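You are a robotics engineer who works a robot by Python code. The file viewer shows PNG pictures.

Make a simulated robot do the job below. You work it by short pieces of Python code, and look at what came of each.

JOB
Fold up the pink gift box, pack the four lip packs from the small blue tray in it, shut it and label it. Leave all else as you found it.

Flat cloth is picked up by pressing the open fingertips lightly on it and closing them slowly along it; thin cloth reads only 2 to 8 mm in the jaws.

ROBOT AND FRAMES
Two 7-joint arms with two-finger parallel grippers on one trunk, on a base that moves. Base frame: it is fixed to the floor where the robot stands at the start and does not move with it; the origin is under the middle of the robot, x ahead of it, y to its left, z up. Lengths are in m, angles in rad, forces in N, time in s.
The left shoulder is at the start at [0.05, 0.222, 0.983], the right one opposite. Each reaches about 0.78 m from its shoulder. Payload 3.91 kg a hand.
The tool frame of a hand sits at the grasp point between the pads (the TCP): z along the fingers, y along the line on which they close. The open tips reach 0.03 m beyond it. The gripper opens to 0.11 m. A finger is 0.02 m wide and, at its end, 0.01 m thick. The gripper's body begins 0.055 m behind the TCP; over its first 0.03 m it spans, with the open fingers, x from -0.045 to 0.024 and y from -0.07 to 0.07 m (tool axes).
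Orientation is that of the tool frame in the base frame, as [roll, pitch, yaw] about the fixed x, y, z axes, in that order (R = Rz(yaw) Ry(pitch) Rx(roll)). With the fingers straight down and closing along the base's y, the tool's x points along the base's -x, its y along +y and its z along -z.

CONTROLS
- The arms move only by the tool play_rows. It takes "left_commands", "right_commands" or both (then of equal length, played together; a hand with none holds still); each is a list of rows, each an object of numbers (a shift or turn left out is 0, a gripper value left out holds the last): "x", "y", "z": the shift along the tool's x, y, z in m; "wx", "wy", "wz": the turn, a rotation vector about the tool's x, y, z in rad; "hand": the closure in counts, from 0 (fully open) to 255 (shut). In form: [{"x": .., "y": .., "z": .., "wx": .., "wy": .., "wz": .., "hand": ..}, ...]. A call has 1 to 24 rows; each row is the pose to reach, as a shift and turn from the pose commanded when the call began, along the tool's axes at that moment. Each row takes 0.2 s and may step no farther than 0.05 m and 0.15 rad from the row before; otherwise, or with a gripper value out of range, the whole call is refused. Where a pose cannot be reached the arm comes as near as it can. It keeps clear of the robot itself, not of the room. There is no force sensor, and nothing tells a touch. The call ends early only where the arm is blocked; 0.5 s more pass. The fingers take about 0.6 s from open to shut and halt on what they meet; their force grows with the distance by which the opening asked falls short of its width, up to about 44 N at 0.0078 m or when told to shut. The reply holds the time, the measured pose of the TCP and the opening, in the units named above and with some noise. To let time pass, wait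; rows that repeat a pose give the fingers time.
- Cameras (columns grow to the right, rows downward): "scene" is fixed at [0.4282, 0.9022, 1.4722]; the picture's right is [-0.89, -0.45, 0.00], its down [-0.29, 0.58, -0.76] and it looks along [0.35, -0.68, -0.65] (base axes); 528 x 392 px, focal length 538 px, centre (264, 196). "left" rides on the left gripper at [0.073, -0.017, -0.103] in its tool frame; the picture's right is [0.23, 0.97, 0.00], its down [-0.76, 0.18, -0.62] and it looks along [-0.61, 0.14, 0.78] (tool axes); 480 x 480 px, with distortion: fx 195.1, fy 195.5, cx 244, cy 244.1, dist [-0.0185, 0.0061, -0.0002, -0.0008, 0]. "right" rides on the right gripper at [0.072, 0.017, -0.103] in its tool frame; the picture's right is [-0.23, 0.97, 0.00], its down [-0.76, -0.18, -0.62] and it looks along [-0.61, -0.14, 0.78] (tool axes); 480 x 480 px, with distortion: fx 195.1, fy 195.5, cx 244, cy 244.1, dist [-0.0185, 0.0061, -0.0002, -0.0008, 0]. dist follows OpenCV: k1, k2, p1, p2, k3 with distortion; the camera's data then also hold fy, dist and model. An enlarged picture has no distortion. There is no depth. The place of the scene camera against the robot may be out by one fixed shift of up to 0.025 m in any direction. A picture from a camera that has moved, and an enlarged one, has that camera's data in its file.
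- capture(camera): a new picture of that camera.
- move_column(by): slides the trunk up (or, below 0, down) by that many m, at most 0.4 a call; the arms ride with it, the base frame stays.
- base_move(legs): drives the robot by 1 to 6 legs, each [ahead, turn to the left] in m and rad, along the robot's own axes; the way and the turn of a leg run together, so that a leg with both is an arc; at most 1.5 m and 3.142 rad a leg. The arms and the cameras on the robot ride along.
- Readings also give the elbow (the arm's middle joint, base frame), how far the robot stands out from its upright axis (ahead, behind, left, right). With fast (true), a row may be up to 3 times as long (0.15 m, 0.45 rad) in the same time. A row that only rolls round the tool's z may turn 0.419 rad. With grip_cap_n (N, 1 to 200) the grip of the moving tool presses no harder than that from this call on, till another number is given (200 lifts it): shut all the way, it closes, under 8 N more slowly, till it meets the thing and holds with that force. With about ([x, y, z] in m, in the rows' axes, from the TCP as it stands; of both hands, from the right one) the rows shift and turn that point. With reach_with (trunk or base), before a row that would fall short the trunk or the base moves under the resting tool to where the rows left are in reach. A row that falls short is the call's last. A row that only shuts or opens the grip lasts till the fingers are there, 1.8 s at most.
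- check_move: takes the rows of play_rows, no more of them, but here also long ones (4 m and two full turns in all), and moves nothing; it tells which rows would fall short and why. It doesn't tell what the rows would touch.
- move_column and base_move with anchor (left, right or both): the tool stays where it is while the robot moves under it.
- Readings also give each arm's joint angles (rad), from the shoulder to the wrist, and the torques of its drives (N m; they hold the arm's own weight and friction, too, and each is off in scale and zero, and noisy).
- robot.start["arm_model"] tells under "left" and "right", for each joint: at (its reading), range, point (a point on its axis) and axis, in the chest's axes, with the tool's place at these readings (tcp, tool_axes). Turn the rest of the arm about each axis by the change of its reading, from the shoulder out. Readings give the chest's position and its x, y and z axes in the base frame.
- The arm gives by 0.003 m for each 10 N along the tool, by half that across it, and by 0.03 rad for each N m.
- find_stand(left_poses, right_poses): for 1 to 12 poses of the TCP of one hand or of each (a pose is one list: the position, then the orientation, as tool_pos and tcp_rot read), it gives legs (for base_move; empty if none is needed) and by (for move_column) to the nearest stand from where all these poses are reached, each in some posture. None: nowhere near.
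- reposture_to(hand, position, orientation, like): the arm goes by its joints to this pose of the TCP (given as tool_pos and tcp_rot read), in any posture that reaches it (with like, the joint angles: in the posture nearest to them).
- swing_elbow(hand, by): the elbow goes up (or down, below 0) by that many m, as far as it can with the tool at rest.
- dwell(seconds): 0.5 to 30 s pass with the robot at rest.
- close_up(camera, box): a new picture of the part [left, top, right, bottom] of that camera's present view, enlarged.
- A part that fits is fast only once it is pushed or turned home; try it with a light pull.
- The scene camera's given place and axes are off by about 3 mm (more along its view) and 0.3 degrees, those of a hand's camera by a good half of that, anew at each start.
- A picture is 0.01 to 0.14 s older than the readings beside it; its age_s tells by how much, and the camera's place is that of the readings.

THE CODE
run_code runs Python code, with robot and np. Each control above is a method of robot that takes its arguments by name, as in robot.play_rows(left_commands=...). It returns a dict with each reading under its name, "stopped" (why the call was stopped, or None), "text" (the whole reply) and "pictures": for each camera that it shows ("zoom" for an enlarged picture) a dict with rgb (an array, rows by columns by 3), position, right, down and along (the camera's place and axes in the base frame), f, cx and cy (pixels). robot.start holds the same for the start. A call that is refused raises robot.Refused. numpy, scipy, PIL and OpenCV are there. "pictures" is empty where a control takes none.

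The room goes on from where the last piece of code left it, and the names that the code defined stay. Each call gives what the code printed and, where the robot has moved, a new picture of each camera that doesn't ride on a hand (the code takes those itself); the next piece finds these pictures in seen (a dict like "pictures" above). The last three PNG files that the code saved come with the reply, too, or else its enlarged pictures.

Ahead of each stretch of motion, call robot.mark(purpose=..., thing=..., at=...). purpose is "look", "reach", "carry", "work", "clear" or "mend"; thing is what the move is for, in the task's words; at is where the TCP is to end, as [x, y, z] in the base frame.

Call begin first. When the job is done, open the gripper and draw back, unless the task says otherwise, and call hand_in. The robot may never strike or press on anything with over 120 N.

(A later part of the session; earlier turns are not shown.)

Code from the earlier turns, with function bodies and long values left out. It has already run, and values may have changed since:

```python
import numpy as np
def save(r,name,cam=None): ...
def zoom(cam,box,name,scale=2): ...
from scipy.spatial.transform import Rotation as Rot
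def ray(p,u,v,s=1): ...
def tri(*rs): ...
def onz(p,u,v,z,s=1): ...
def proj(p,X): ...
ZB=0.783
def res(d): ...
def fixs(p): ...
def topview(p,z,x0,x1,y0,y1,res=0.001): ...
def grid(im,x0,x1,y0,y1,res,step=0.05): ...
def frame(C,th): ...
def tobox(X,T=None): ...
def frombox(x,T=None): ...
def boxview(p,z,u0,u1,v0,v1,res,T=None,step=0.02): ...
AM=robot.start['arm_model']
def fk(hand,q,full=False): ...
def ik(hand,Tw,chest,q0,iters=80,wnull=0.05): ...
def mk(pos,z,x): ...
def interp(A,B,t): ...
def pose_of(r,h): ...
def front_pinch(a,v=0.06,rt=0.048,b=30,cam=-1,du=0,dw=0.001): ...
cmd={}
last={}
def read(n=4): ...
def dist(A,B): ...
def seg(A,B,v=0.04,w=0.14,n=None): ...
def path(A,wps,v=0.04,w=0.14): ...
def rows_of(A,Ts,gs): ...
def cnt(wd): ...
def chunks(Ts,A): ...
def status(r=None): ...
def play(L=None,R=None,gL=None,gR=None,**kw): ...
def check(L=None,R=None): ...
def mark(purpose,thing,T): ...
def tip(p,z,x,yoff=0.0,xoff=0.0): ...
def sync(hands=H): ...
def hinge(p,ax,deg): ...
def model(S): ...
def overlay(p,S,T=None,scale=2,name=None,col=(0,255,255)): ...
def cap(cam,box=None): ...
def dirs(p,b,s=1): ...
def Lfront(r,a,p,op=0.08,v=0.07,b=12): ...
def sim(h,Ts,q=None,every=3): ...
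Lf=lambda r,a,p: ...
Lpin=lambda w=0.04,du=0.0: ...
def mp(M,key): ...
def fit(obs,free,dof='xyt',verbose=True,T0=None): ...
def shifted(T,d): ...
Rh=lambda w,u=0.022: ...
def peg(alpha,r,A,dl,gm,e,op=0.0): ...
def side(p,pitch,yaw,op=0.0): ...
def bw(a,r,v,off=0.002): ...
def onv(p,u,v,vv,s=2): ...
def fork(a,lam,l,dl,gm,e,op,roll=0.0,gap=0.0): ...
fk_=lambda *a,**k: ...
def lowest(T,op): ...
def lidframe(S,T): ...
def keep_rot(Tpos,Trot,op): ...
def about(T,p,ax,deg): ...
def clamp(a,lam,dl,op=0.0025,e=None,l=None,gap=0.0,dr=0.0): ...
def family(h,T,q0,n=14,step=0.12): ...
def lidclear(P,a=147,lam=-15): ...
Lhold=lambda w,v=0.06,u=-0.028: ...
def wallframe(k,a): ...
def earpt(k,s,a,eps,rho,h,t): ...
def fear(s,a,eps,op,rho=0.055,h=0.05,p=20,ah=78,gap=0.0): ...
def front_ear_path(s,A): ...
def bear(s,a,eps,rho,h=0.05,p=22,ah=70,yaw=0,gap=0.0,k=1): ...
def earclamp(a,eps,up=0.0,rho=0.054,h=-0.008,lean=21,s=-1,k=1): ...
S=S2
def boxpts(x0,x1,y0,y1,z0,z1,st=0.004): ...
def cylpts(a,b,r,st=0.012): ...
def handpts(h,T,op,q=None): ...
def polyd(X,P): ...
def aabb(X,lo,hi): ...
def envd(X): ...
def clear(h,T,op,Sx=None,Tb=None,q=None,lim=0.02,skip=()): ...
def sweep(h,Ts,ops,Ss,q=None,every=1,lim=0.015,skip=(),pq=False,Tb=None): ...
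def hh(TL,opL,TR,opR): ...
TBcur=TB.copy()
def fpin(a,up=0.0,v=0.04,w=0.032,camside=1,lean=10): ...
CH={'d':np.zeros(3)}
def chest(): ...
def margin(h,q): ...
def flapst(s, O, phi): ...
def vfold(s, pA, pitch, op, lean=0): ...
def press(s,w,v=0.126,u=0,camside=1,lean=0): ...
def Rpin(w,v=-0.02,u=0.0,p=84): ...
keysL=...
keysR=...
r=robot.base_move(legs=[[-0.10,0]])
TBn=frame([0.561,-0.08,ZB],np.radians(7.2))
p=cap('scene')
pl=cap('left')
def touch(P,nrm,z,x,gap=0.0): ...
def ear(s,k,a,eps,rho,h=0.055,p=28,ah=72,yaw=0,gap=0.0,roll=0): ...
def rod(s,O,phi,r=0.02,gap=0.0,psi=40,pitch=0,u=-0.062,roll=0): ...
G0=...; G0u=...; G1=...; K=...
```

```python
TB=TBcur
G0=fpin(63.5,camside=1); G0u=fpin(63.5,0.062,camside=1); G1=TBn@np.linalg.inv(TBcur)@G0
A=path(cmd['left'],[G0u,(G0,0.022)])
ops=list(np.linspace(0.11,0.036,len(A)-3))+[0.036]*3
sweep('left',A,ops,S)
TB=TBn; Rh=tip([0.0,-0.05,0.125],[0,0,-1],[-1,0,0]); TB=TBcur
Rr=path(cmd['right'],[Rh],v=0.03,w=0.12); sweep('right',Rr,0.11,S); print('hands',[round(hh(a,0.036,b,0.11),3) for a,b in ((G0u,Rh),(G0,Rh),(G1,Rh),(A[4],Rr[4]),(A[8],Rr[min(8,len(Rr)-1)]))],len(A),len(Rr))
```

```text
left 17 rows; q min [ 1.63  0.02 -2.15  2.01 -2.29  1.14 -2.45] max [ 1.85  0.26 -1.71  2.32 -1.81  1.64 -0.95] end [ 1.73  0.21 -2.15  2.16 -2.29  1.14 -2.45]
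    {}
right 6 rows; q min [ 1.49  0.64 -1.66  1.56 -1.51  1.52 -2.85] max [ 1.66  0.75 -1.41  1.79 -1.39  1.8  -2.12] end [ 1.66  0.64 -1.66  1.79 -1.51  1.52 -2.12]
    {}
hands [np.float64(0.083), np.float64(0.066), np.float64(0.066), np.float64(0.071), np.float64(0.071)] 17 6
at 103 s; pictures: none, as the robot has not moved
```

```python
mark('reach','front wall of the pink gift box',G0)
Rr=seg(cmd['right'],Rh,n=12)
r=play(L=A,R=Rr,gL={3:0.036},gR={2:0.11})
pl=cap('left'); overlay(pl,S,name='l0.png')
r=play(L=[G0],gL={0:0.0},grip_cap_n=26); status()
mark('carry','pink gift box blank',G1)
ts=[0.08,0.25,0.5,0.75,0.92,1.0]
r=play(L=[interp(G0,G1,t) for t in ts]); TB=TBn; status()
p=cap('scene'); overlay(p,S,name='ov0.png'); pr=cap('right'); overlay(pr,S,name='r0.png')
```

```text
left tcp(box) [-0.1119  0.0456  0.0565] err mm [-0.5  0.3  1.9] rot err 0.009 grip 0.0026 q [ 1.69  0.25 -2.11  2.16 -2.31  1.19 -2.49] elbow [0.476, 0.2773, 1.1422]
right tcp(box) [-0.045  -0.1006  0.1536] err mm [-0.5 -0.2 -1.4] rot err 0.002 grip 0.1099 q [ 1.45  0.63 -1.4   1.79 -1.64  1.69 -2.12] elbow [0.4303, -0.385, 1.0888]
t 108.9 chest [0.1302, 0.0011, 1.1201] stopped None
left tcp(box) [-0.1132  0.046   0.0558] err mm [-1.9  0.7  1.2] rot err 0.009 grip 0.0025 q [ 1.62  0.   -2.03  2.1  -2.25  1.35 -2.34] elbow [0.4791, 0.2057, 1.1289]
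right tcp(box) [-0.0007 -0.0502  0.1537] err mm [-0.7 -0.2 -1.3] rot err 0.002 grip 0.1099 q [ 1.45  0.63 -1.4   1.79 -1.64  1.69 -2.12] elbow [0.4303, -0.385, 1.0888]
t 110.4 chest [0.13, 0.0011, 1.1201] stopped None
at 110 s; pictures: scene, l0.png, ov0.png, r0.png
```

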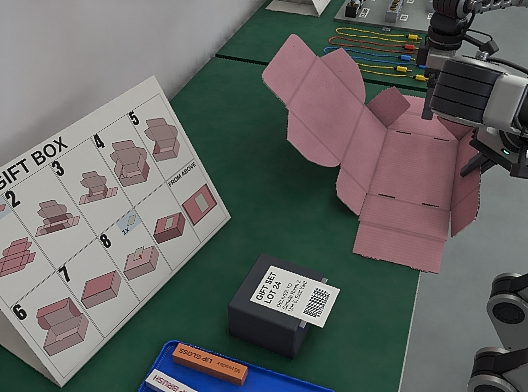

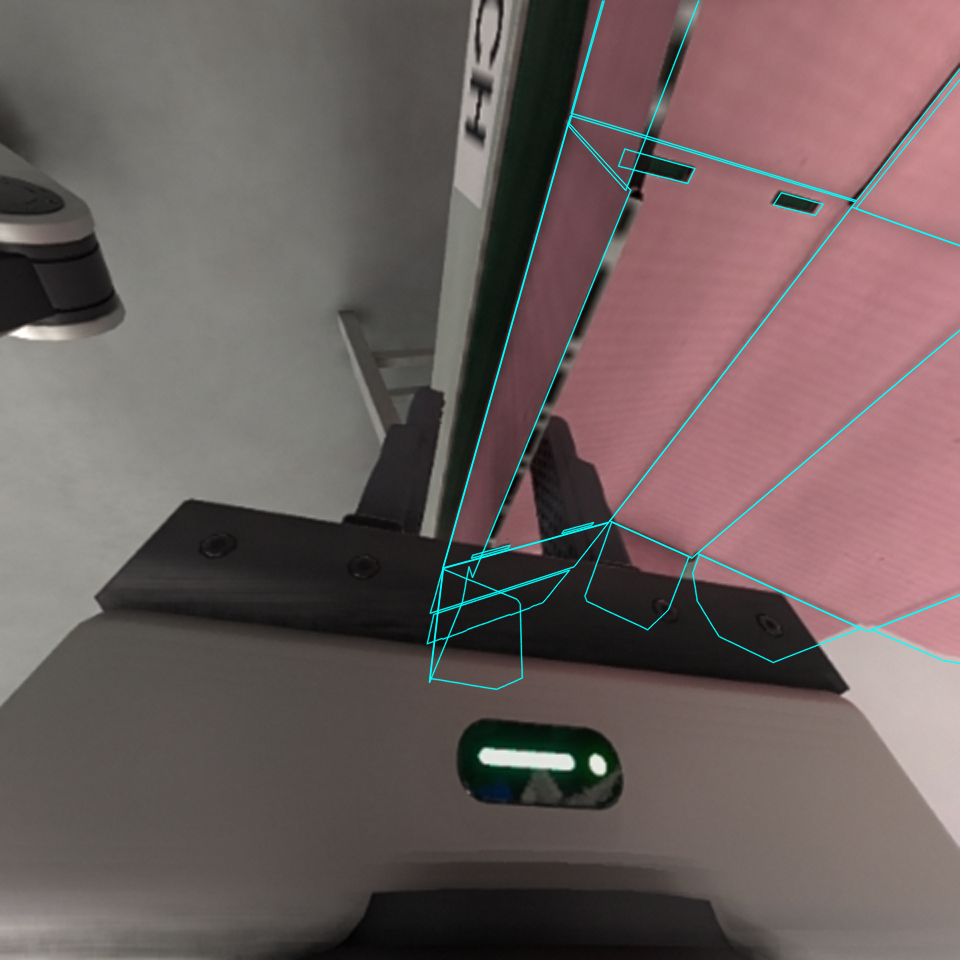

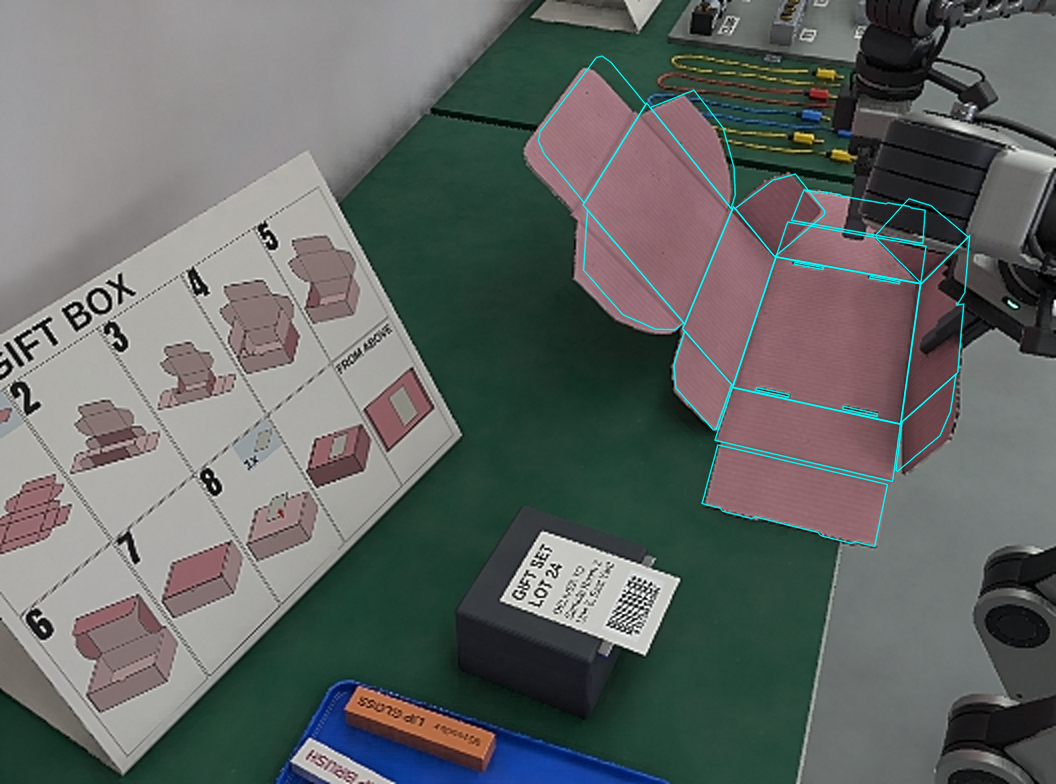

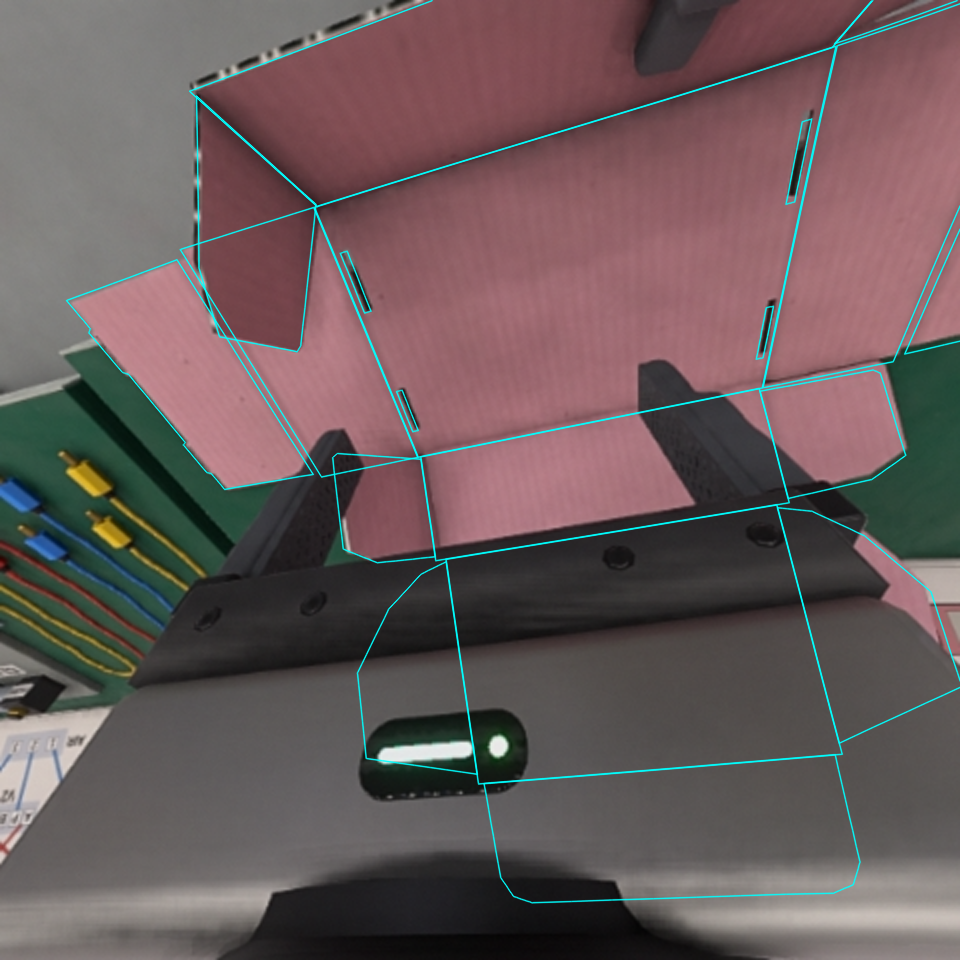

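```python
far=(1,2);near=(0,3)
obs=[(pr,('floor',0),315,206),(pr,('floor',1),836,42),(pr,('floor',2),762,386),(pr,('floor',3),419,456),
     (p,('iL',1),875,546),(p,('iL',10),704,503),(p,('tuck',0),638,111),(p,('tuck',7),572,211),(pr,('iR',1),68,300),(pr,('iR',10),225,487),(pr,('front',1),193,86),(pr,('eBL',4),905,452)]
T2,S2=fit(obs,['back','front'])
overlay(p,S2,T2,name='ov0.png')
```

```text
{'x': np.float64(-0.9), 'y': np.float64(0.9), 't': np.float64(0.1)} {'back': np.float64(42.0), 'front': np.float64(63.8)} res mm [ 0.5  0.7  1.   0.1  1.2  1.5  1.5  2.9  0.6  1.3  1.2 23.3]
centre [ 0.56   -0.0792  0.783 ] yaw 7.3317294311693955
at 110 s; pictures: ov0.png
```

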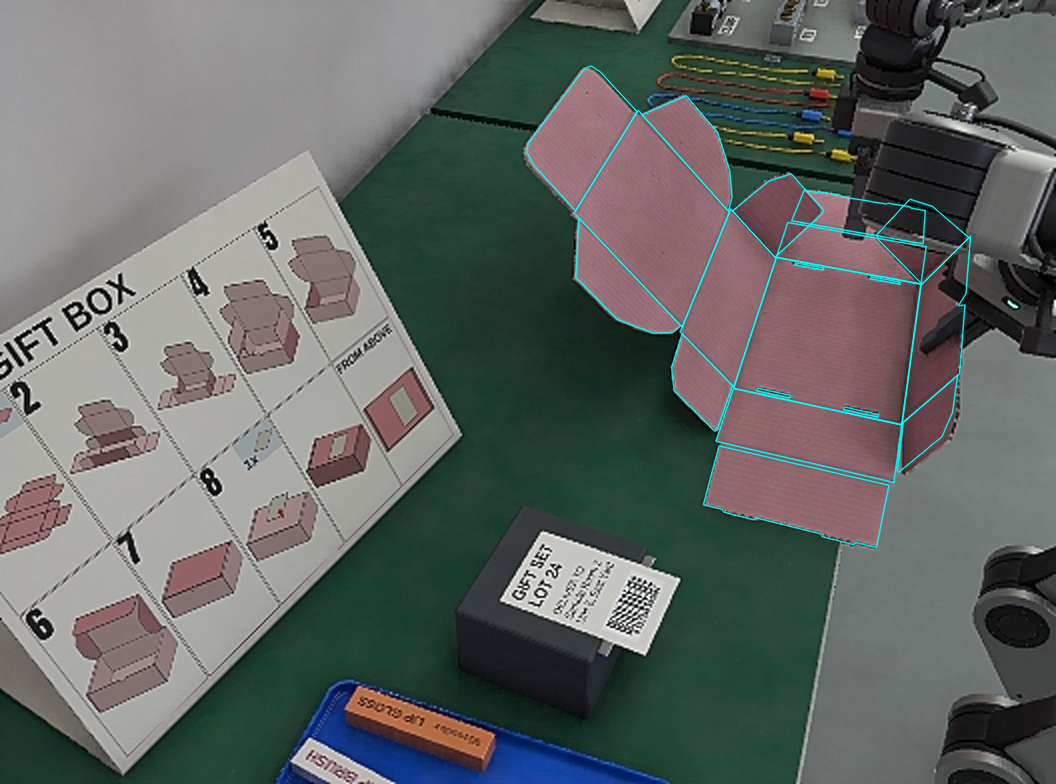

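```python
TB,S=T2,S2
def curve(Ts,v=0.04,w=0.14):
    """rows along a smooth curve through the poses Ts (the first is the start)"""
    from scipy.interpolate import PchipInterpolator
    from scipy.spatial.transform import Slerp
    vs=v if np.ndim(v) else [v]*(len(Ts)-1)
    c=np.r_[0,np.cumsum([max(dist(a,b)[0]/vv,dist(a,b)[1]/w,1e-3) for a,b,vv in zip(Ts[:-1],Ts[1:],vs)])]
    P=PchipInterpolator(c,np.array([T[:3,3] for T in Ts])); Rs=Slerp(c,Rot.from_matrix([T[:3,:3] for T in Ts]))
    n=int(np.ceil(c[-1]))
    while True:
        out=[]
        for t in np.linspace(0,c[-1],n+1)[1:]:
            T=np.eye(4);T[:3,3]=P(min(t,c[-1]));T[:3,:3]=Rs(min(t,c[-1])).as_matrix();out.append(T)
        st=np.array([dist(a,b) for a,b in zip([Ts[0]]+out[:-1],out)])
        if st[:,0].max()<0.0485 and st[:,1].max()<0.147: return out
        n+=1
def bsh(T,d): return shifted(T,TB[:3,:3]@np.array(d,float))
def back(T,d): return shifted(T,-d*T[:3,2])
Rp=tip([0.0,-0.05,-0.0075],[0,0,-1],[-1,0,0])
Rdown=path(cmd['right'],[(bsh(Rp,[0,0,0.018]),0.04),(Rp,0.009)])
sweep('right',Rdown,0.11,S,skip=('floor',))
def earF(e,gap=0): return ear(1,-1,64+3*np.sin(np.radians(min(e*1.5,180))),e,.056-.011*e/130,h=0.05-0.008*e/130,p=28,yaw=27*max(0,e-55)/75,roll=40,gap=gap)
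d_,n_=wallframe(-1,64)
Lup=back(cmd['left'],0.06)
mid=interp(Lup,earF(0,0.03),0.55); mid=bsh(mid,0.03*d_-0.02*n_)
A1=curve([cmd['left'],Lup,mid,earF(0,0.028),earF(0,0.008)],[0.03,0.04,0.04,0.02])
es=[6,15,26,38,50,62,74,86,98,109,119,127,132]
B1=[earF(e) for e in es]
q=sweep('left',A1,[0.03]*3+[0.0]*(len(A1)-3),S)
q=sweep('left',B1,0.0,[dict(S,eFL=e,front=64+3*np.sin(np.radians(min(e*1.5,180)))) for e in es],q=q)
print('hands',round(min(hh(T,0.0,Rp,0.11) for T in A1[::2]+B1[::3]),3), round(hh(cmd['left'],0.03,Rp,0.11),3))
aB=lambda e: 42+9*min(1,e/50)
def earB(e,gap=0,rho=None,h=None): return ear(1,1,aB(e),e,rho or .056-.011*e/130,h=h or 0.058-0.012*e/130,p=34-6*e/130,ah=62+10*e/130,yaw=27*max(0,e-55)/75,roll=40,gap=gap)
S1=dict(S,eFL=66)
out1=bsh(back(B1[-1],0.075),[0.01,0.005,0.01])
A2=curve([B1[-1],out1,earB(0,-0.05,0.085,0.085),earB(0,0.012,0.085,0.085),earB(0,0.014),earB(0,0.006)],[0.03,0.04,0.035,0.022,0.015])
q=sweep('left',A2,0.0,S1,q=q)
B2=[earB(e) for e in es]
q=sweep('left',B2,0.0,[dict(S1,eBL=e,back=aB(e)) for e in es],q=q)
print('hands',round(min(hh(T,0.0,Rp,0.11) for T in B2[::3]),3))
print([max(dist(a,b)[i] for a,b in zip(X[:-1],X[1:])) for X in (A1+B1,A2+B2) for i in (0,1)])
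check(L=A1+B1+A2+B2)
```

```text
right 5 rows; q min [ 1.3   0.61 -1.62  1.7  -1.82  1.4  -2.15] max [ 1.42  0.64 -1.48  1.78 -1.69  1.6  -2.13] end [ 1.3   0.61 -1.62  1.7  -1.82  1.4  -2.15]
    {'f+:table': (np.float64(-5.5), 4), 'f-:oR': (np.float64(12.9), 4), 'f-:table': (np.float64(-5.5), 4)}
  ik 9 [0.008 0.021] [ 1.4   0.64 -1.81  2.5  -2.25  1.08 -1.75]
  ik 10 [0.016 0.039] [ 1.34  0.74 -1.8   2.5  -2.28  1.01 -1.72]
  ik 11 [0.02  0.048] [ 1.27  0.85 -1.79  2.5  -2.29  0.92 -1.69]
  ik 12 [0.02  0.045] [ 1.21  0.95 -1.77  2.5  -2.3   0.81 -1.68]
  ik 13 [0.014 0.031] [ 1.13  1.04 -1.76  2.5  -2.31  0.7  -1.67]
  ik 14 [0.003 0.006] [ 1.05  1.12 -1.75  2.5  -2.29  0.58 -1.67]
left 21 rows; q min [ 0.89  0.01 -2.17  2.18 -2.31 -0.08 -2.32] max [ 1.74  1.29 -1.74  2.5  -1.96  1.41 -1.5 ] end [ 1.25  1.26 -2.17  2.31 -2.06 -0.08 -1.5 ]
    {'f+:front': (np.float64(10.7), 2), 'f-:eFL': (np.float64(3.0), 20), 'f-:front': (np.float64(13.6), 0)}
  ik 8 [0.004 0.008] [ 1.85  0.72 -2.56  2.04 -2.47 -0.33 -0.67]
  ik 9 [0.004 0.009] [ 1.87  0.65 -2.56  2.   -2.56 -0.36 -0.57]
  ik 10 [0.004 0.01 ] [ 1.87  0.59 -2.56  1.96 -2.62 -0.39 -0.5 ]
  ik 11 [0.004 0.009] [ 1.88  0.55 -2.56  1.94 -2.67 -0.42 -0.45]
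  ik 12 [0.004 0.009] [ 1.88  0.52 -2.56  1.92 -2.69 -0.44 -0.42]
left 13 rows; q min [ 1.4   0.52 -2.56  1.92 -2.69 -0.44 -1.36] max [ 1.88  1.23 -2.29  2.29 -2.14 -0.11 -0.42] end [ 1.88  0.52 -2.56  1.92 -2.69 -0.44 -0.42]
    {'f+:eFL': (np.float64(3.3), 12), 'f-:eFL': (np.float64(0.1), 0)}
hands 0.041 0.026
  ik 0 [0.011 0.022] [ 1.96  0.62 -2.56  1.95 -2.85 -0.5  -0.27]
  ik 1 [0.039 0.08 ] [ 2.06  0.66 -2.56  1.96 -2.85 -0.58 -0.23]
  ik 2 [0.058 0.12 ] [ 2.1   0.69 -2.56  1.93 -2.85 -0.66 -0.21]
  ik 3 [0.063 0.135] [ 2.09  0.71 -2.56  1.86 -2.85 -0.74 -0.08]
  ik 4 [0.061 0.136] [ 2.05  0.7  -2.56  1.75 -2.85 -0.83  0.05]
  ik 5 [0.052 0.124] [ 1.99  0.68 -2.56  1.62 -2.85 -0.92  0.18]
  ik 6 [0.039 0.099] [ 1.92  0.64 -2.56  1.46 -2.85 -1.02  0.31]
  ik 7 [0.024 0.065] [ 1.84  0.6  -2.56  1.29 -2.85 -1.12  0.45]
  ik 8 [0.008 0.024] [ 1.75  0.54 -2.56  1.09 -2.85 -1.22  0.58]
  ik 11 [0.007 0.005] [ 1.32  0.26 -2.49  0.24 -2.79 -1.59  0.74]
left 14 rows; q min [ 1.31  0.24 -2.56  0.24 -2.85 -1.59 -0.27] max [ 2.1   0.71 -2.49  1.96 -2.79 -0.5   0.74] end [ 1.42  0.32 -2.5   0.55 -2.8  -1.4   0.69]
    {'f+:eBL': (np.float64(0.8), 13), 'f+:eFL': (np.float64(0.0), 0), 'f+:table': (np.float64(10.1), 12), 'f-:eBL': (np.float64(7.7), 13), 'f-:eFL': (np.float64(8.0), 0), 'f-:table': (np.float64(12.7), 12), 'wrist:printer': (np.float64(10.6), 11)}
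left 13 rows; q min [ 1.5   0.37 -2.56  0.73 -2.81 -1.31  0.13] max [ 1.85  0.62 -2.31  1.76 -2.26 -0.07  0.66] end [ 1.72  0.62 -2.31  1.76 -2.26 -0.07  0.13]
    {'f+:eBL': (np.float64(0.2), 0), 'f-:eBL': (np.float64(2.0), 8)}
hands 0.09
[np.float64(0.02302523748801723), np.float64(0.13669926681342118), np.float64(0.040167230595906114), np.float64(0.135550407992265)]
left hand would fall short: row 5, 6, 7, 24 (row 5: joint 4 at its end (1 is at the shoulder); short by 0.015 m and 0.192 rad; another posture of the arm reaches the last pose; with reach_with the robot looks for a place from which the rows are in reach)
at 110 s; pictures: scene
```

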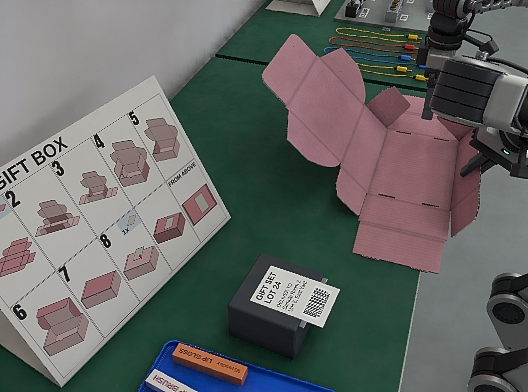

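```python
def earF(e,gap=0,h=None,rho=None,p=28,ah=76): return ear(1,-1,64+3*np.sin(np.radians(min(e*1.5,180))),e,rho or .056-.011*e/130,h=h or 0.05-0.008*e/130,p=p,ah=ah,yaw=27*max(0,e-55)/75,roll=40,gap=gap)
mid=earF(0,-0.015,h=0.112,rho=0.02,p=50,ah=88)
mid2=earF(0,0.02,h=0.098,rho=0.05,p=36,ah=82)
A1=curve([cmd['left'],Lup,mid,mid2,earF(0,0.024),earF(0,0.010)],[0.03,0.04,0.04,0.03,0.02],w=0.145)
B1=[earF(e,gap=0.002*max(0,1-e/40)) for e in es]
q=sweep('left',A1,[0.03]*5+[0.0]*(len(A1)-5),S)
q=sweep('left',B1,0.0,[dict(S,eFL=e,front=64+3*np.sin(np.radians(min(e*1.5,180)))) for e in es],q=q)
print('hands',[round(hh(T,0.0,Rp,0.11),3) for T in A1[::2]+B1[::3]])
check(L=A1); check(L=A1+B1); check(L=A1[2::3]+B1[1::2]+[B1[-1]])
```

```text
ik 19 [0.011 0.026] [ 1.15  1.11 -1.51  2.5  -1.97  0.79 -0.91]
  ik 20 [0.03  0.065] [ 0.99  1.3  -1.59  2.5  -2.09  0.52 -1.08]
left 24 rows; q min [ 0.9   0.   -2.38  2.18 -2.16 -0.13 -2.32] max [ 1.74  1.35 -1.51  2.5  -1.83  1.42 -0.91] end [ 1.45  1.2  -2.38  2.3  -2.02 -0.13 -1.43]
    {'f+:front': (np.float64(13.4), 4), 'f-:eFL': (np.float64(3.9), 23)}
  ik 7 [0.003 0.007] [ 1.83  0.78 -2.56  2.05 -2.46 -0.33 -0.63]
  ik 8 [0.003 0.008] [ 1.85  0.7  -2.56  2.   -2.56 -0.37 -0.52]
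  ik 9 [0.003 0.007] [ 1.86  0.64 -2.56  1.96 -2.63 -0.42 -0.44]
  ik 10 [0.003 0.007] [ 1.86  0.58 -2.56  1.93 -2.67 -0.45 -0.39]
  ik 11 [0.003 0.006] [ 1.86  0.54 -2.56  1.9  -2.71 -0.48 -0.36]
  ik 12 [0.003 0.006] [ 1.86  0.51 -2.56  1.88 -2.73 -0.5  -0.34]
left 13 rows; q min [ 1.55  0.51 -2.56  1.88 -2.73 -0.5  -1.26] max [ 1.86  1.18 -2.44  2.28 -2.13 -0.15 -0.34] end [ 1.86  0.51 -2.56  1.88 -2.73 -0.5  -0.34]
    {'f+:eFL': (np.float64(3.0), 12), 'f-:eFL': (np.float64(0.2), 0)}
hands [np.float64(0.042), np.float64(0.053), np.float64(0.058), np.float64(0.065), np.float64(0.073), np.float64(0.08), np.float64(0.089), np.float64(0.109), np.float64(0.126), np.float64(0.14), np.float64(0.177), np.float64(0.196), np.float64(0.18), np.float64(0.16), np.float64(0.124), np.float64(0.094), np.float64(0.081)]
left hand would fall short: row 20, 21, 22 (row 20: joint 4 at its end (1 is at the shoulder); short by 0.007 m and 0.052 rad; another posture of the arm reaches the last pose; with reach_with the robot looks for a place from which the rows are in reach)
left hand would fall short: row 13, 14 (row 13: joint 4 at its end (1 is at the shoulder); short by 0.006 m and 0.052 rad; another posture of the arm reaches the last pose; with reach_with the robot looks for a place from which the rows are in reach)
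left hand would fall short: row 7, 8 (row 7: joint 4 at its end (1 is at the shoulder); short by 0.041 m and 0.244 rad; another posture of the arm reaches the last pose; with reach_with the robot looks for a place from which the rows are in reach)
at 110 s; pictures: scene
```

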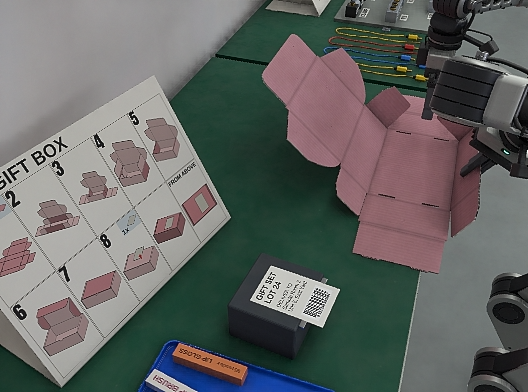

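```python
def earF(e,gap=0,h=None,rho=None,p=24,ah=76,roll=80): return ear(1,-1,64+3*np.sin(np.radians(min(e*1.5,180))),e,rho or .056-.011*e/130,h=h or 0.05-0.008*e/130,p=p,ah=ah,yaw=27*max(0,e-55)/75,roll=roll,gap=gap)
def wd(h,T):
    sh=(chest()@np.r_[fk(h,np.zeros(7),True)[1][1],1])[:3]; return np.linalg.norm(T[:3,3]-0.19*T[:3,2]-sh)
for roll in (60,90):
  for p_ in (18,24):
    E0=earF(0,0.022,p=p_,roll=roll)
    mid=interp(Lup,E0,0.5); tipw=frombox(earpt(-1,1,64,0,0.0,0.094,0.02)); mid[:3,3]=tipw-0.03*mid[:3,2]
    A1=curve([cmd['left'],Lup,mid,E0,earF(0,0.010,p=p_,roll=roll)],[0.03,0.04,0.04,0.02],w=0.145)
    B1=[earF(e,gap=0.002*max(0,1-e/40),p=p_,roll=roll) for e in es]
    print('roll',roll,'p',p_,len(A1),'min wrist dist',round(min(wd('left',T) for T in A1),3))
    check(L=A1); check(L=A1+B1)
```

```text
roll 60 p 18 23 min wrist dist 0.258
every row is in reach
every row is in reach
roll 60 p 24 23 min wrist dist 0.249
every row is in reach
every row is in reach
roll 90 p 18 24 min wrist dist 0.201
left hand would fall short: row 9, 10, 11, 12, 13, 14, 15, 16, 17, 18, 19, 20, 21, 22, 23, 24 (row 9: joint 4 at its end (1 is at the shoulder); short by 0.012 m and 0.14 rad; another posture of the arm reaches the last pose; with reach_with the robot looks for a place from which the rows are in reach)
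left hand would fall short: row 6, 7, 8, 9, 10, 11, 12, 13, 14, 15, 16, 17, 18, 19, 20, 21 (row 6: joint 4 at its end (1 is at the shoulder); short by 0.012 m and 0.14 rad; another posture of the arm reaches the last pose; with reach_with the robot looks for a place from which the rows are in reach)
roll 90 p 24 24 min wrist dist 0.193
left hand would fall short: row 8, 9, 10, 11, 12, 13, 14, 15, 16, 17, 18, 19, 20, 21, 22, 23, 24 (row 8: joint 4 at its end (1 is at the shoulder); short by 0.004 m and 0.035 rad; another posture of the arm reaches the last pose; with reach_with the robot looks for a place from which the rows are in reach)
left hand would fall short: row 6, 7, 8, 9, 10, 11, 12, 13, 14, 15, 16, 17, 18, 19, 20, 21 (row 6: joint 4 at its end (1 is at the shoulder); short by 0.013 m and 0.175 rad; another posture of the arm reaches the last pose; with reach_with the robot looks for a place from which the rows are in reach)
at 110 s; pictures: scene
```

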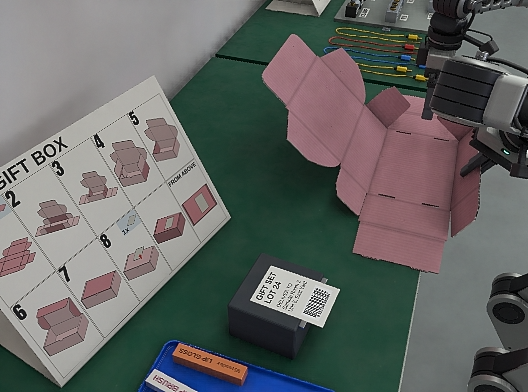

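```python
def earF(e,gap=0,h=None,rho=None,p=24,ah=74,roll=40): return ear(1,-1,64+3*np.sin(np.radians(min(e*1.5,180))),e,rho or .056-.011*e/130,h=h or 0.05-0.008*e/130,p=p,ah=ah,yaw=27*max(0,e-55)/75,roll=roll,gap=gap)
E0=earF(0,0.024)
mid=interp(Lup,E0,0.45); tipw=frombox(earpt(-1,1,64,0,-0.005,0.098,0.022)); mid[:3,3]=tipw-0.03*mid[:3,2]
A1=curve([cmd['left'],Lup,mid,E0,earF(0,0.010)],[0.03,0.04,0.04,0.02],w=0.145)
B1=[earF(e,gap=0.002*max(0,1-e/40)) for e in es]
q=sweep('left',A1,[0.03]*5+[0.0]*(len(A1)-5),S)
q=sweep('left',B1,0.0,[dict(S,eFL=e,front=64+3*np.sin(np.radians(min(e*1.5,180)))) for e in es],q=q)
print('hands',[round(hh(T,0.0,Rp,0.11),3) for T in A1[::2]+B1[::3]])
check(L=A1); check(L=A1+B1)
out1=bsh(back(B1[-1],0.075),[0.01,0.005,0.01])
A2=curve([B1[-1],out1,earB(0,-0.05,0.085,0.085),earB(0,0.012,0.085,0.085),earB(0,0.016),earB(0,0.008)],[0.03,0.04,0.035,0.022,0.015])
check(L=A1[1::2]+B1[::2]+A2+B2)
```

```text
left 20 rows; q min [ 0.33  0.   -1.96  2.18 -2.16  0.18 -2.81] max [ 1.74  1.29 -1.18  2.48 -0.88  1.42 -1.93] end [ 0.33  1.28 -1.18  2.25 -0.89  0.23 -2.74]
    {'f+:eFL': (np.float64(14.1), 12), 'f+:front': (np.float64(6.4), 4), 'f-:eFL': (np.float64(4.9), 19), 'f-:front': (np.float64(14.4), 0)}
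left 13 rows; q min [ 0.31  0.76 -1.11  1.85 -1.28  0.28 -2.66] max [ 0.7   1.27 -1.    2.24 -0.95  1.   -2.27] end [ 0.7   0.76 -1.04  1.85 -1.28  1.   -2.3 ]
    {'f+:eFL': (np.float64(2.7), 12), 'f-:eFL': (np.float64(0.9), 0)}
hands [np.float64(0.042), np.float64(0.057), np.float64(0.075), np.float64(0.1), np.float64(0.12), np.float64(0.135), np.float64(0.153), np.float64(0.173), np.float64(0.187), np.float64(0.193), np.float64(0.181), np.float64(0.16), np.float64(0.124), np.float64(0.093), np.float64(0.081)]
every row is in reach
every row is in reach
left hand would fall short: row 16, 24 (row 16: the arm is stretched; short by 0.008 m and 0.0 rad; another posture of the arm reaches the last pose; with reach_with the robot looks for a place from which the rows are in reach)
at 110 s; pictures: scene
```

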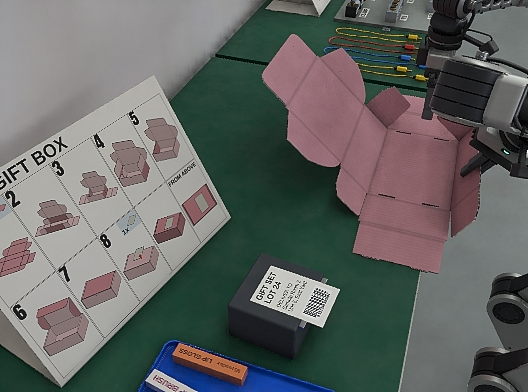

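```python
Lup=back(cmd['left'],0.068)
mid=interp(Lup,E0,0.45); tipw=frombox(earpt(-1,1,64,0,-0.005,0.102,0.024)); mid[:3,3]=tipw-0.03*mid[:3,2]
A1=curve([cmd['left'],Lup,mid,E0,earF(0,0.011)],[0.03,0.04,0.04,0.02],w=0.145)
c=check(L=A1)
assert 'every row' in c['text']
mark('reach','floor of the pink gift box',Rp)
r=play(R=Rdown)
r=play(L=[cmd['left']],gL={0:0.03})
mark('reach','left front ear of the pink gift box',A1[-1])
r=play(L=A1,gL={9:0.0}); status()
pl=cap('left'); overlay(pl,S,name='l0.png'); pr=cap('right'); overlay(pr,S,name='r0.png'); p=cap('scene'); overlay(p,S,name='ov0.png')
```

```text
every row is in reach
left tcp(box) [-0.1346  0.2086  0.0468] err mm [-2.  -0.8  2. ] rot err 0.004 grip 0.0 q [ 0.5   1.3  -1.36  2.26 -0.7   0.2  -2.93] elbow [0.2341, 0.5019, 1.0345]
right tcp(box) [-0.0009 -0.0486  0.0306] err mm [-0.9  1.4  8.1] rot err 0.002 grip 0.1098 q [ 1.24  0.61 -1.52  1.71 -1.86  1.47 -2.16] elbow [0.4215, -0.3757, 1.0372]
t 117.7 chest [0.1286, -0.0003, 1.1202] stopped None
at 118 s; pictures: scene, l0.png, r0.png, ov0.png
```

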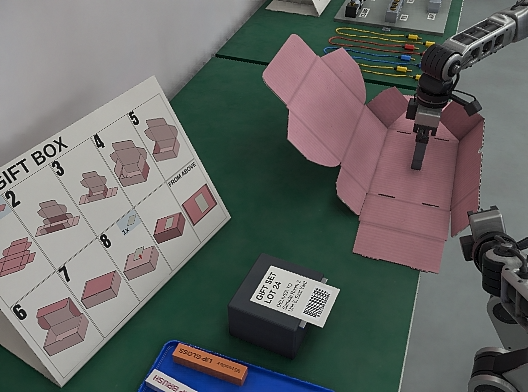

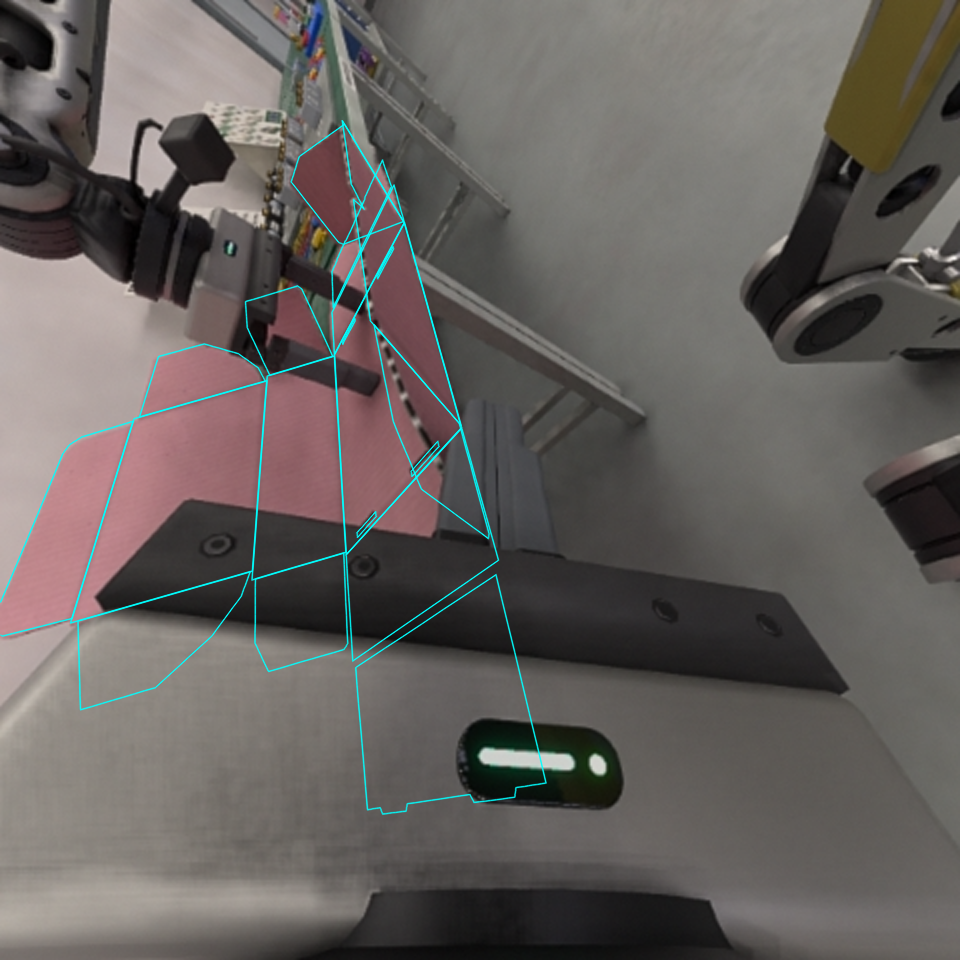

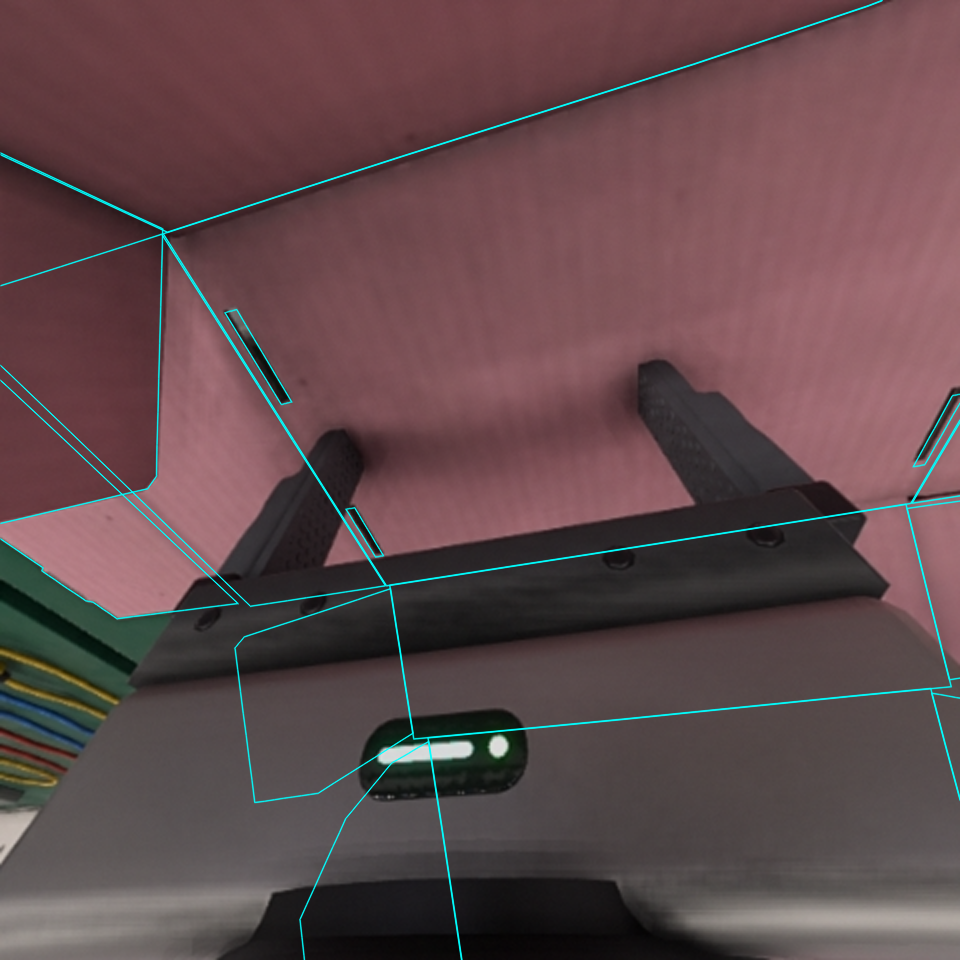

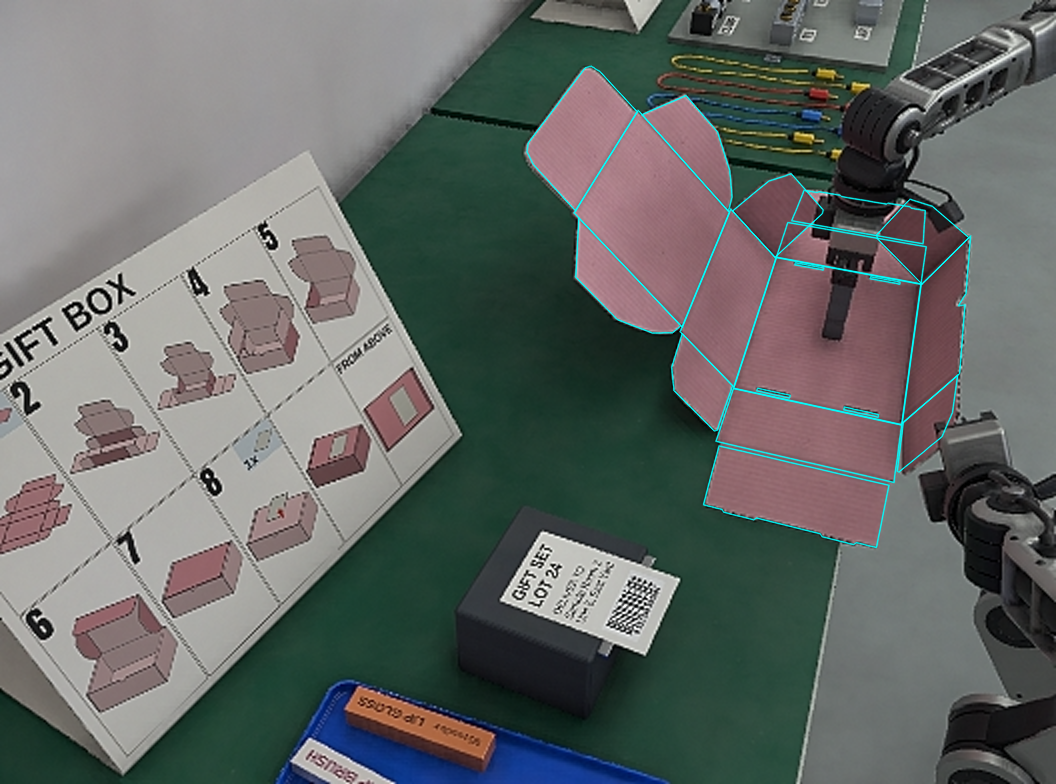

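```python
c=check(L=B1); assert 'every row' in c['text']
mark('work','left front ear of the pink gift box',B1[-1])
r=play(L=B1); status()
pl=cap('left'); overlay(pl,dict(S,eFL=132),name='l0.png'); p=cap('scene'); overlay(p,dict(S,eFL=132),name='ov0.png')
def earB(e,gap=0,rho=None,h=None): return ear(1,1,aB(e),e,rho or .057-.012*e/130,h=h or 0.057-0.011*e/130,p=32-6*e/130,ah=70+4*e/130,yaw=24*max(0,e-55)/75,roll=40,gap=gap+0.003*max(0,1-e/60))
out1=bsh(back(B1[-1],0.075),[0.01,0.005,0.01])
A2=curve([B1[-1],out1,earB(0,-0.05,0.088,0.08),earB(0,0.004,0.09,0.076),earB(0,0.013,0.075,0.062),earB(0,0.008)],[0.03,0.04,0.035,0.022,0.015])
B2=[earB(e) for e in es]
q=sweep('left',A2,0.0,S1); q=sweep('left',B2,0.0,[dict(S1,eBL=e,back=aB(e)) for e in es],q=q)
for i in range(len(A2)-6,len(A2)): print(i,{k:round(v*1000,1) for k,v in clear('left',A2[i],0,S1).items()},round(wd('left',A2[i]),3))
check(L=A2); check(L=A2+B2)
```

```text
every row is in reach
left tcp(box) [-0.0598  0.1248  0.0705] err mm [-1.1 -0.2  1.2] rot err 0.003 grip 0.0 q [ 1.02  0.84 -1.45  1.86 -1.02  0.79 -2.42] elbow [0.3611, 0.4284, 1.0073]
right tcp(box) [-0.0009 -0.0486  0.0306] err mm [-0.9  1.4  8.1] rot err 0.002 grip 0.1098 q [ 1.24  0.61 -1.52  1.71 -1.86  1.47 -2.16] elbow [0.424, -0.3764, 1.0356]
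t 121.3 chest [0.1275, 0.0009, 1.1178] stopped None
left 13 rows; q min [ 1.    0.48 -1.38  0.6  -0.98  0.87 -2.48] max [ 1.13  0.99 -1.22  1.88 -0.8   1.43 -2.07] end [ 1.08  0.49 -1.24  0.72 -0.83  1.34 -2.22]
    {'f+:eBL': (np.float64(5.4), 12), 'f+:eFL': (np.float64(0.1), 1), 'f+:table': (np.float64(9.6), 11), 'f-:eBL': (np.float64(9.5), 12), 'f-:eFL': (np.float64(5.5), 0), 'f-:table': (np.float64(13.5), 11), 'wrist:printer': (np.float64(2.6), 11)}
left 13 rows; q min [ 1.    0.57 -1.58  0.87 -1.44  0.35 -2.16] max [ 1.17  0.83 -1.22  1.73 -0.83  1.29 -1.11] end [ 1.17  0.8  -1.58  1.73 -1.44  0.35 -1.11]
    {'f+:eBL': (np.float64(0.3), 0), 'f-:eBL': (np.float64(2.0), 10)}
7 {} 0.504
8 {} 0.527
9 {'f+:eBL': np.float64(18.0)} 0.559
10 {'f+:table': np.float64(16.9), 'f+:eBL': np.float64(17.9), 'f-:eBL': np.float64(19.5), 'wrist:printer': np.float64(5.8)} 0.571
11 {'f+:table': np.float64(9.6), 'f+:eBL': np.float64(14.6), 'f-:table': np.float64(13.5), 'f-:eBL': np.float64(16.3), 'wrist:printer': np.float64(2.6)} 0.568
12 {'f+:table': np.float64(10.0), 'f+:eBL': np.float64(5.4), 'f-:table': np.float64(13.9), 'f-:eBL': np.float64(9.5), 'wrist:printer': np.float64(13.2)} 0.562
every row is in reach
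every row is in reach
at 121 s; pictures: scene, l0.png, ov0.png
```

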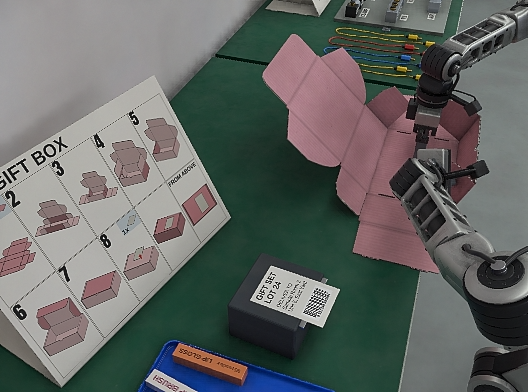

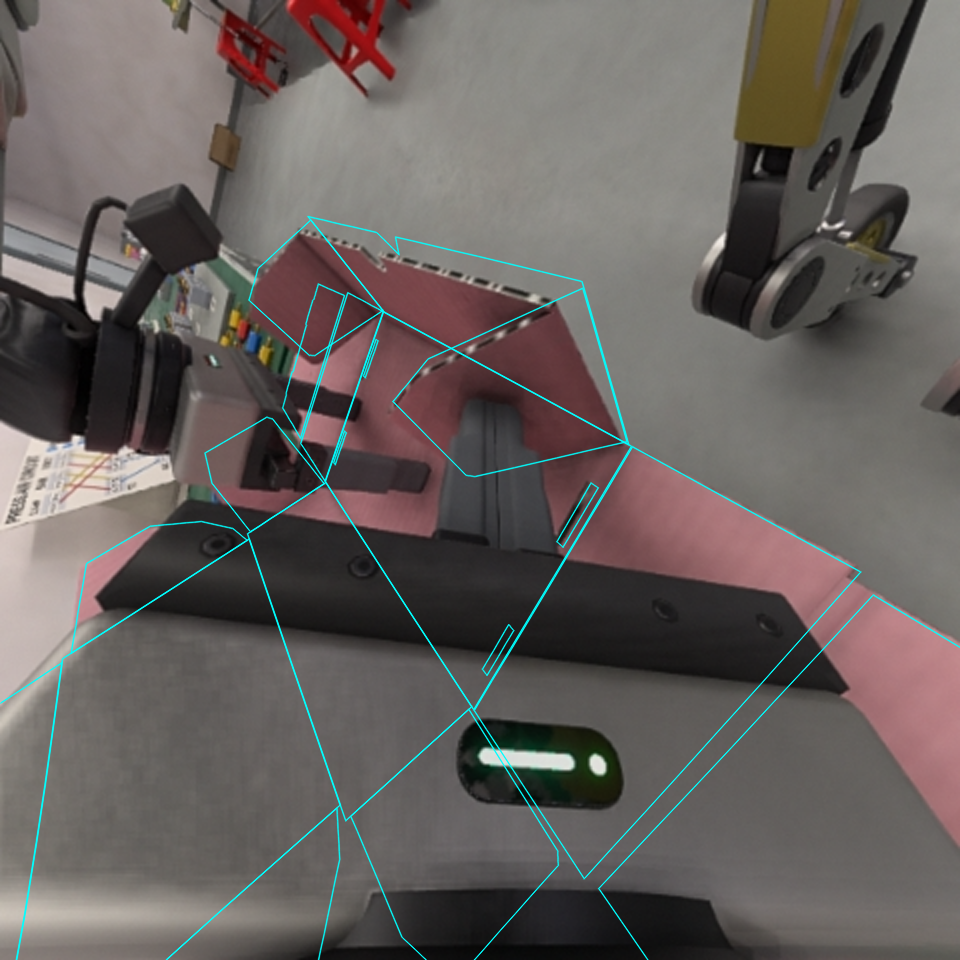

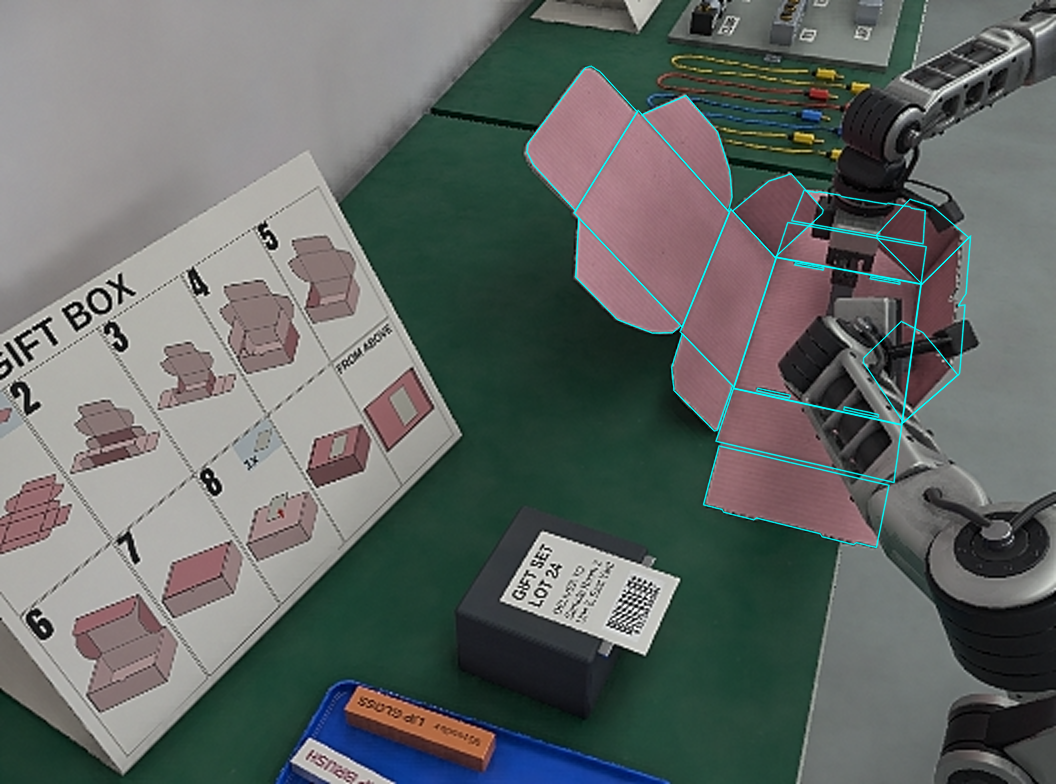

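```python
def earB(e,gap=0,rho=None,h=None): return ear(1,1,aB(e),e,rho or .058-.013*e/130,h=h or 0.057-0.011*e/130,p=39-13*min(1,e/80),ah=68+6*e/130,yaw=24*max(0,e-55)/75,roll=40,gap=gap+0.003*max(0,1-e/60))
A2=curve([B1[-1],out1,earB(0,-0.05,0.086,0.08),earB(0,0.002,0.089,0.076),earB(0,0.013,0.074,0.063),earB(0,0.009)],[0.03,0.04,0.035,0.022,0.015])
B2=[earB(e) for e in es]
q=sweep('left',A2,0.0,S1,lim=0.03); q=sweep('left',B2,0.0,[dict(S1,eBL=e,back=aB(e)) for e in es],q=q)
for i in range(len(A2)-6,len(A2)): print(i,{k:round(v*1000,1) for k,v in clear('left',A2[i],0,S1,lim=.025).items()},round(wd('left',A2[i]),3))
check(L=A2); check(L=A2+B2)
```

```text
left 13 rows; q min [ 1.01  0.42 -1.38  0.56 -0.98  0.87 -2.48] max [ 1.2   0.98 -1.24  1.88 -0.86  1.48 -1.99] end [ 1.15  0.44 -1.33  0.65 -0.88  1.39 -2.16]
    {'body:dL': (np.float64(19.3), 12), 'f+:eBL': (np.float64(5.5), 12), 'f+:eFL': (np.float64(0.0), 1), 'f+:table': (np.float64(10.0), 12), 'f-:eBL': (np.float64(10.8), 12), 'f-:eFL': (np.float64(5.3), 0), 'f-:table': (np.float64(13.1), 12), 'wrist:printer': (np.float64(25.5), 11)}
left 13 rows; q min [ 1.    0.54 -1.64  0.83 -1.4   0.32 -2.1 ] max [ 1.22  0.83 -1.26  1.73 -0.82  1.34 -1.12] end [ 1.22  0.8  -1.64  1.73 -1.4   0.32 -1.12]
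    {'f+:eBL': (np.float64(0.1), 0), 'f-:eBL': (np.float64(2.0), 8)}
7 {} 0.503
8 {} 0.528
9 {'f+:eBL': np.float64(19.9), 'f-:eBL': np.float64(21.7)} 0.558
10 {'f+:table': np.float64(21.5), 'f+:eBL': np.float64(16.0), 'f-:table': np.float64(24.6), 'f-:eBL': np.float64(18.2)} 0.574
11 {'f+:table': np.float64(10.7), 'f+:eBL': np.float64(14.8), 'f-:table': np.float64(13.8), 'f-:eBL': np.float64(18.3)} 0.574
12 {'f+:table': np.float64(10.0), 'f+:eBL': np.float64(5.5), 'f-:table': np.float64(13.1), 'f-:eBL': np.float64(10.8), 'body:dL': np.float64(19.3)} 0.568
every row is in reach
every row is in reach
at 121 s; pictures: scene
```

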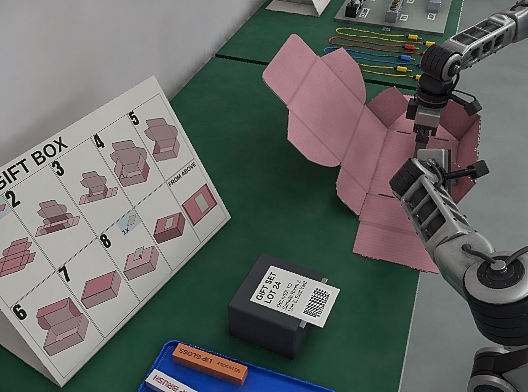

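```python
mark('reach','left back ear of the pink gift box',A2[-1])
r=play(L=A2); status()
pl=cap('left'); overlay(pl,S1,name='l0.png'); p=cap('scene'); overlay(p,S1,name='ov0.png')
```

```text
left tcp(box) [0.1487 0.2052 0.038 ] err mm [-1.3 -2.1  1.9] rot err 0.004 grip 0.0 q [ 1.2   0.46 -1.47  0.67 -0.75  1.36 -2.18] elbow [0.4386, 0.3366, 1.0183]
right tcp(box) [-0.0009 -0.0486  0.0306] err mm [-0.9  1.4  8.1] rot err 0.002 grip 0.1098 q [ 1.24  0.61 -1.52  1.71 -1.86  1.47 -2.16] elbow [0.4225, -0.3749, 1.0372]
t 124.4 chest [0.1275, 0.0009, 1.1173] stopped None
at 124 s; pictures: scene, l0.png, ov0.png
```

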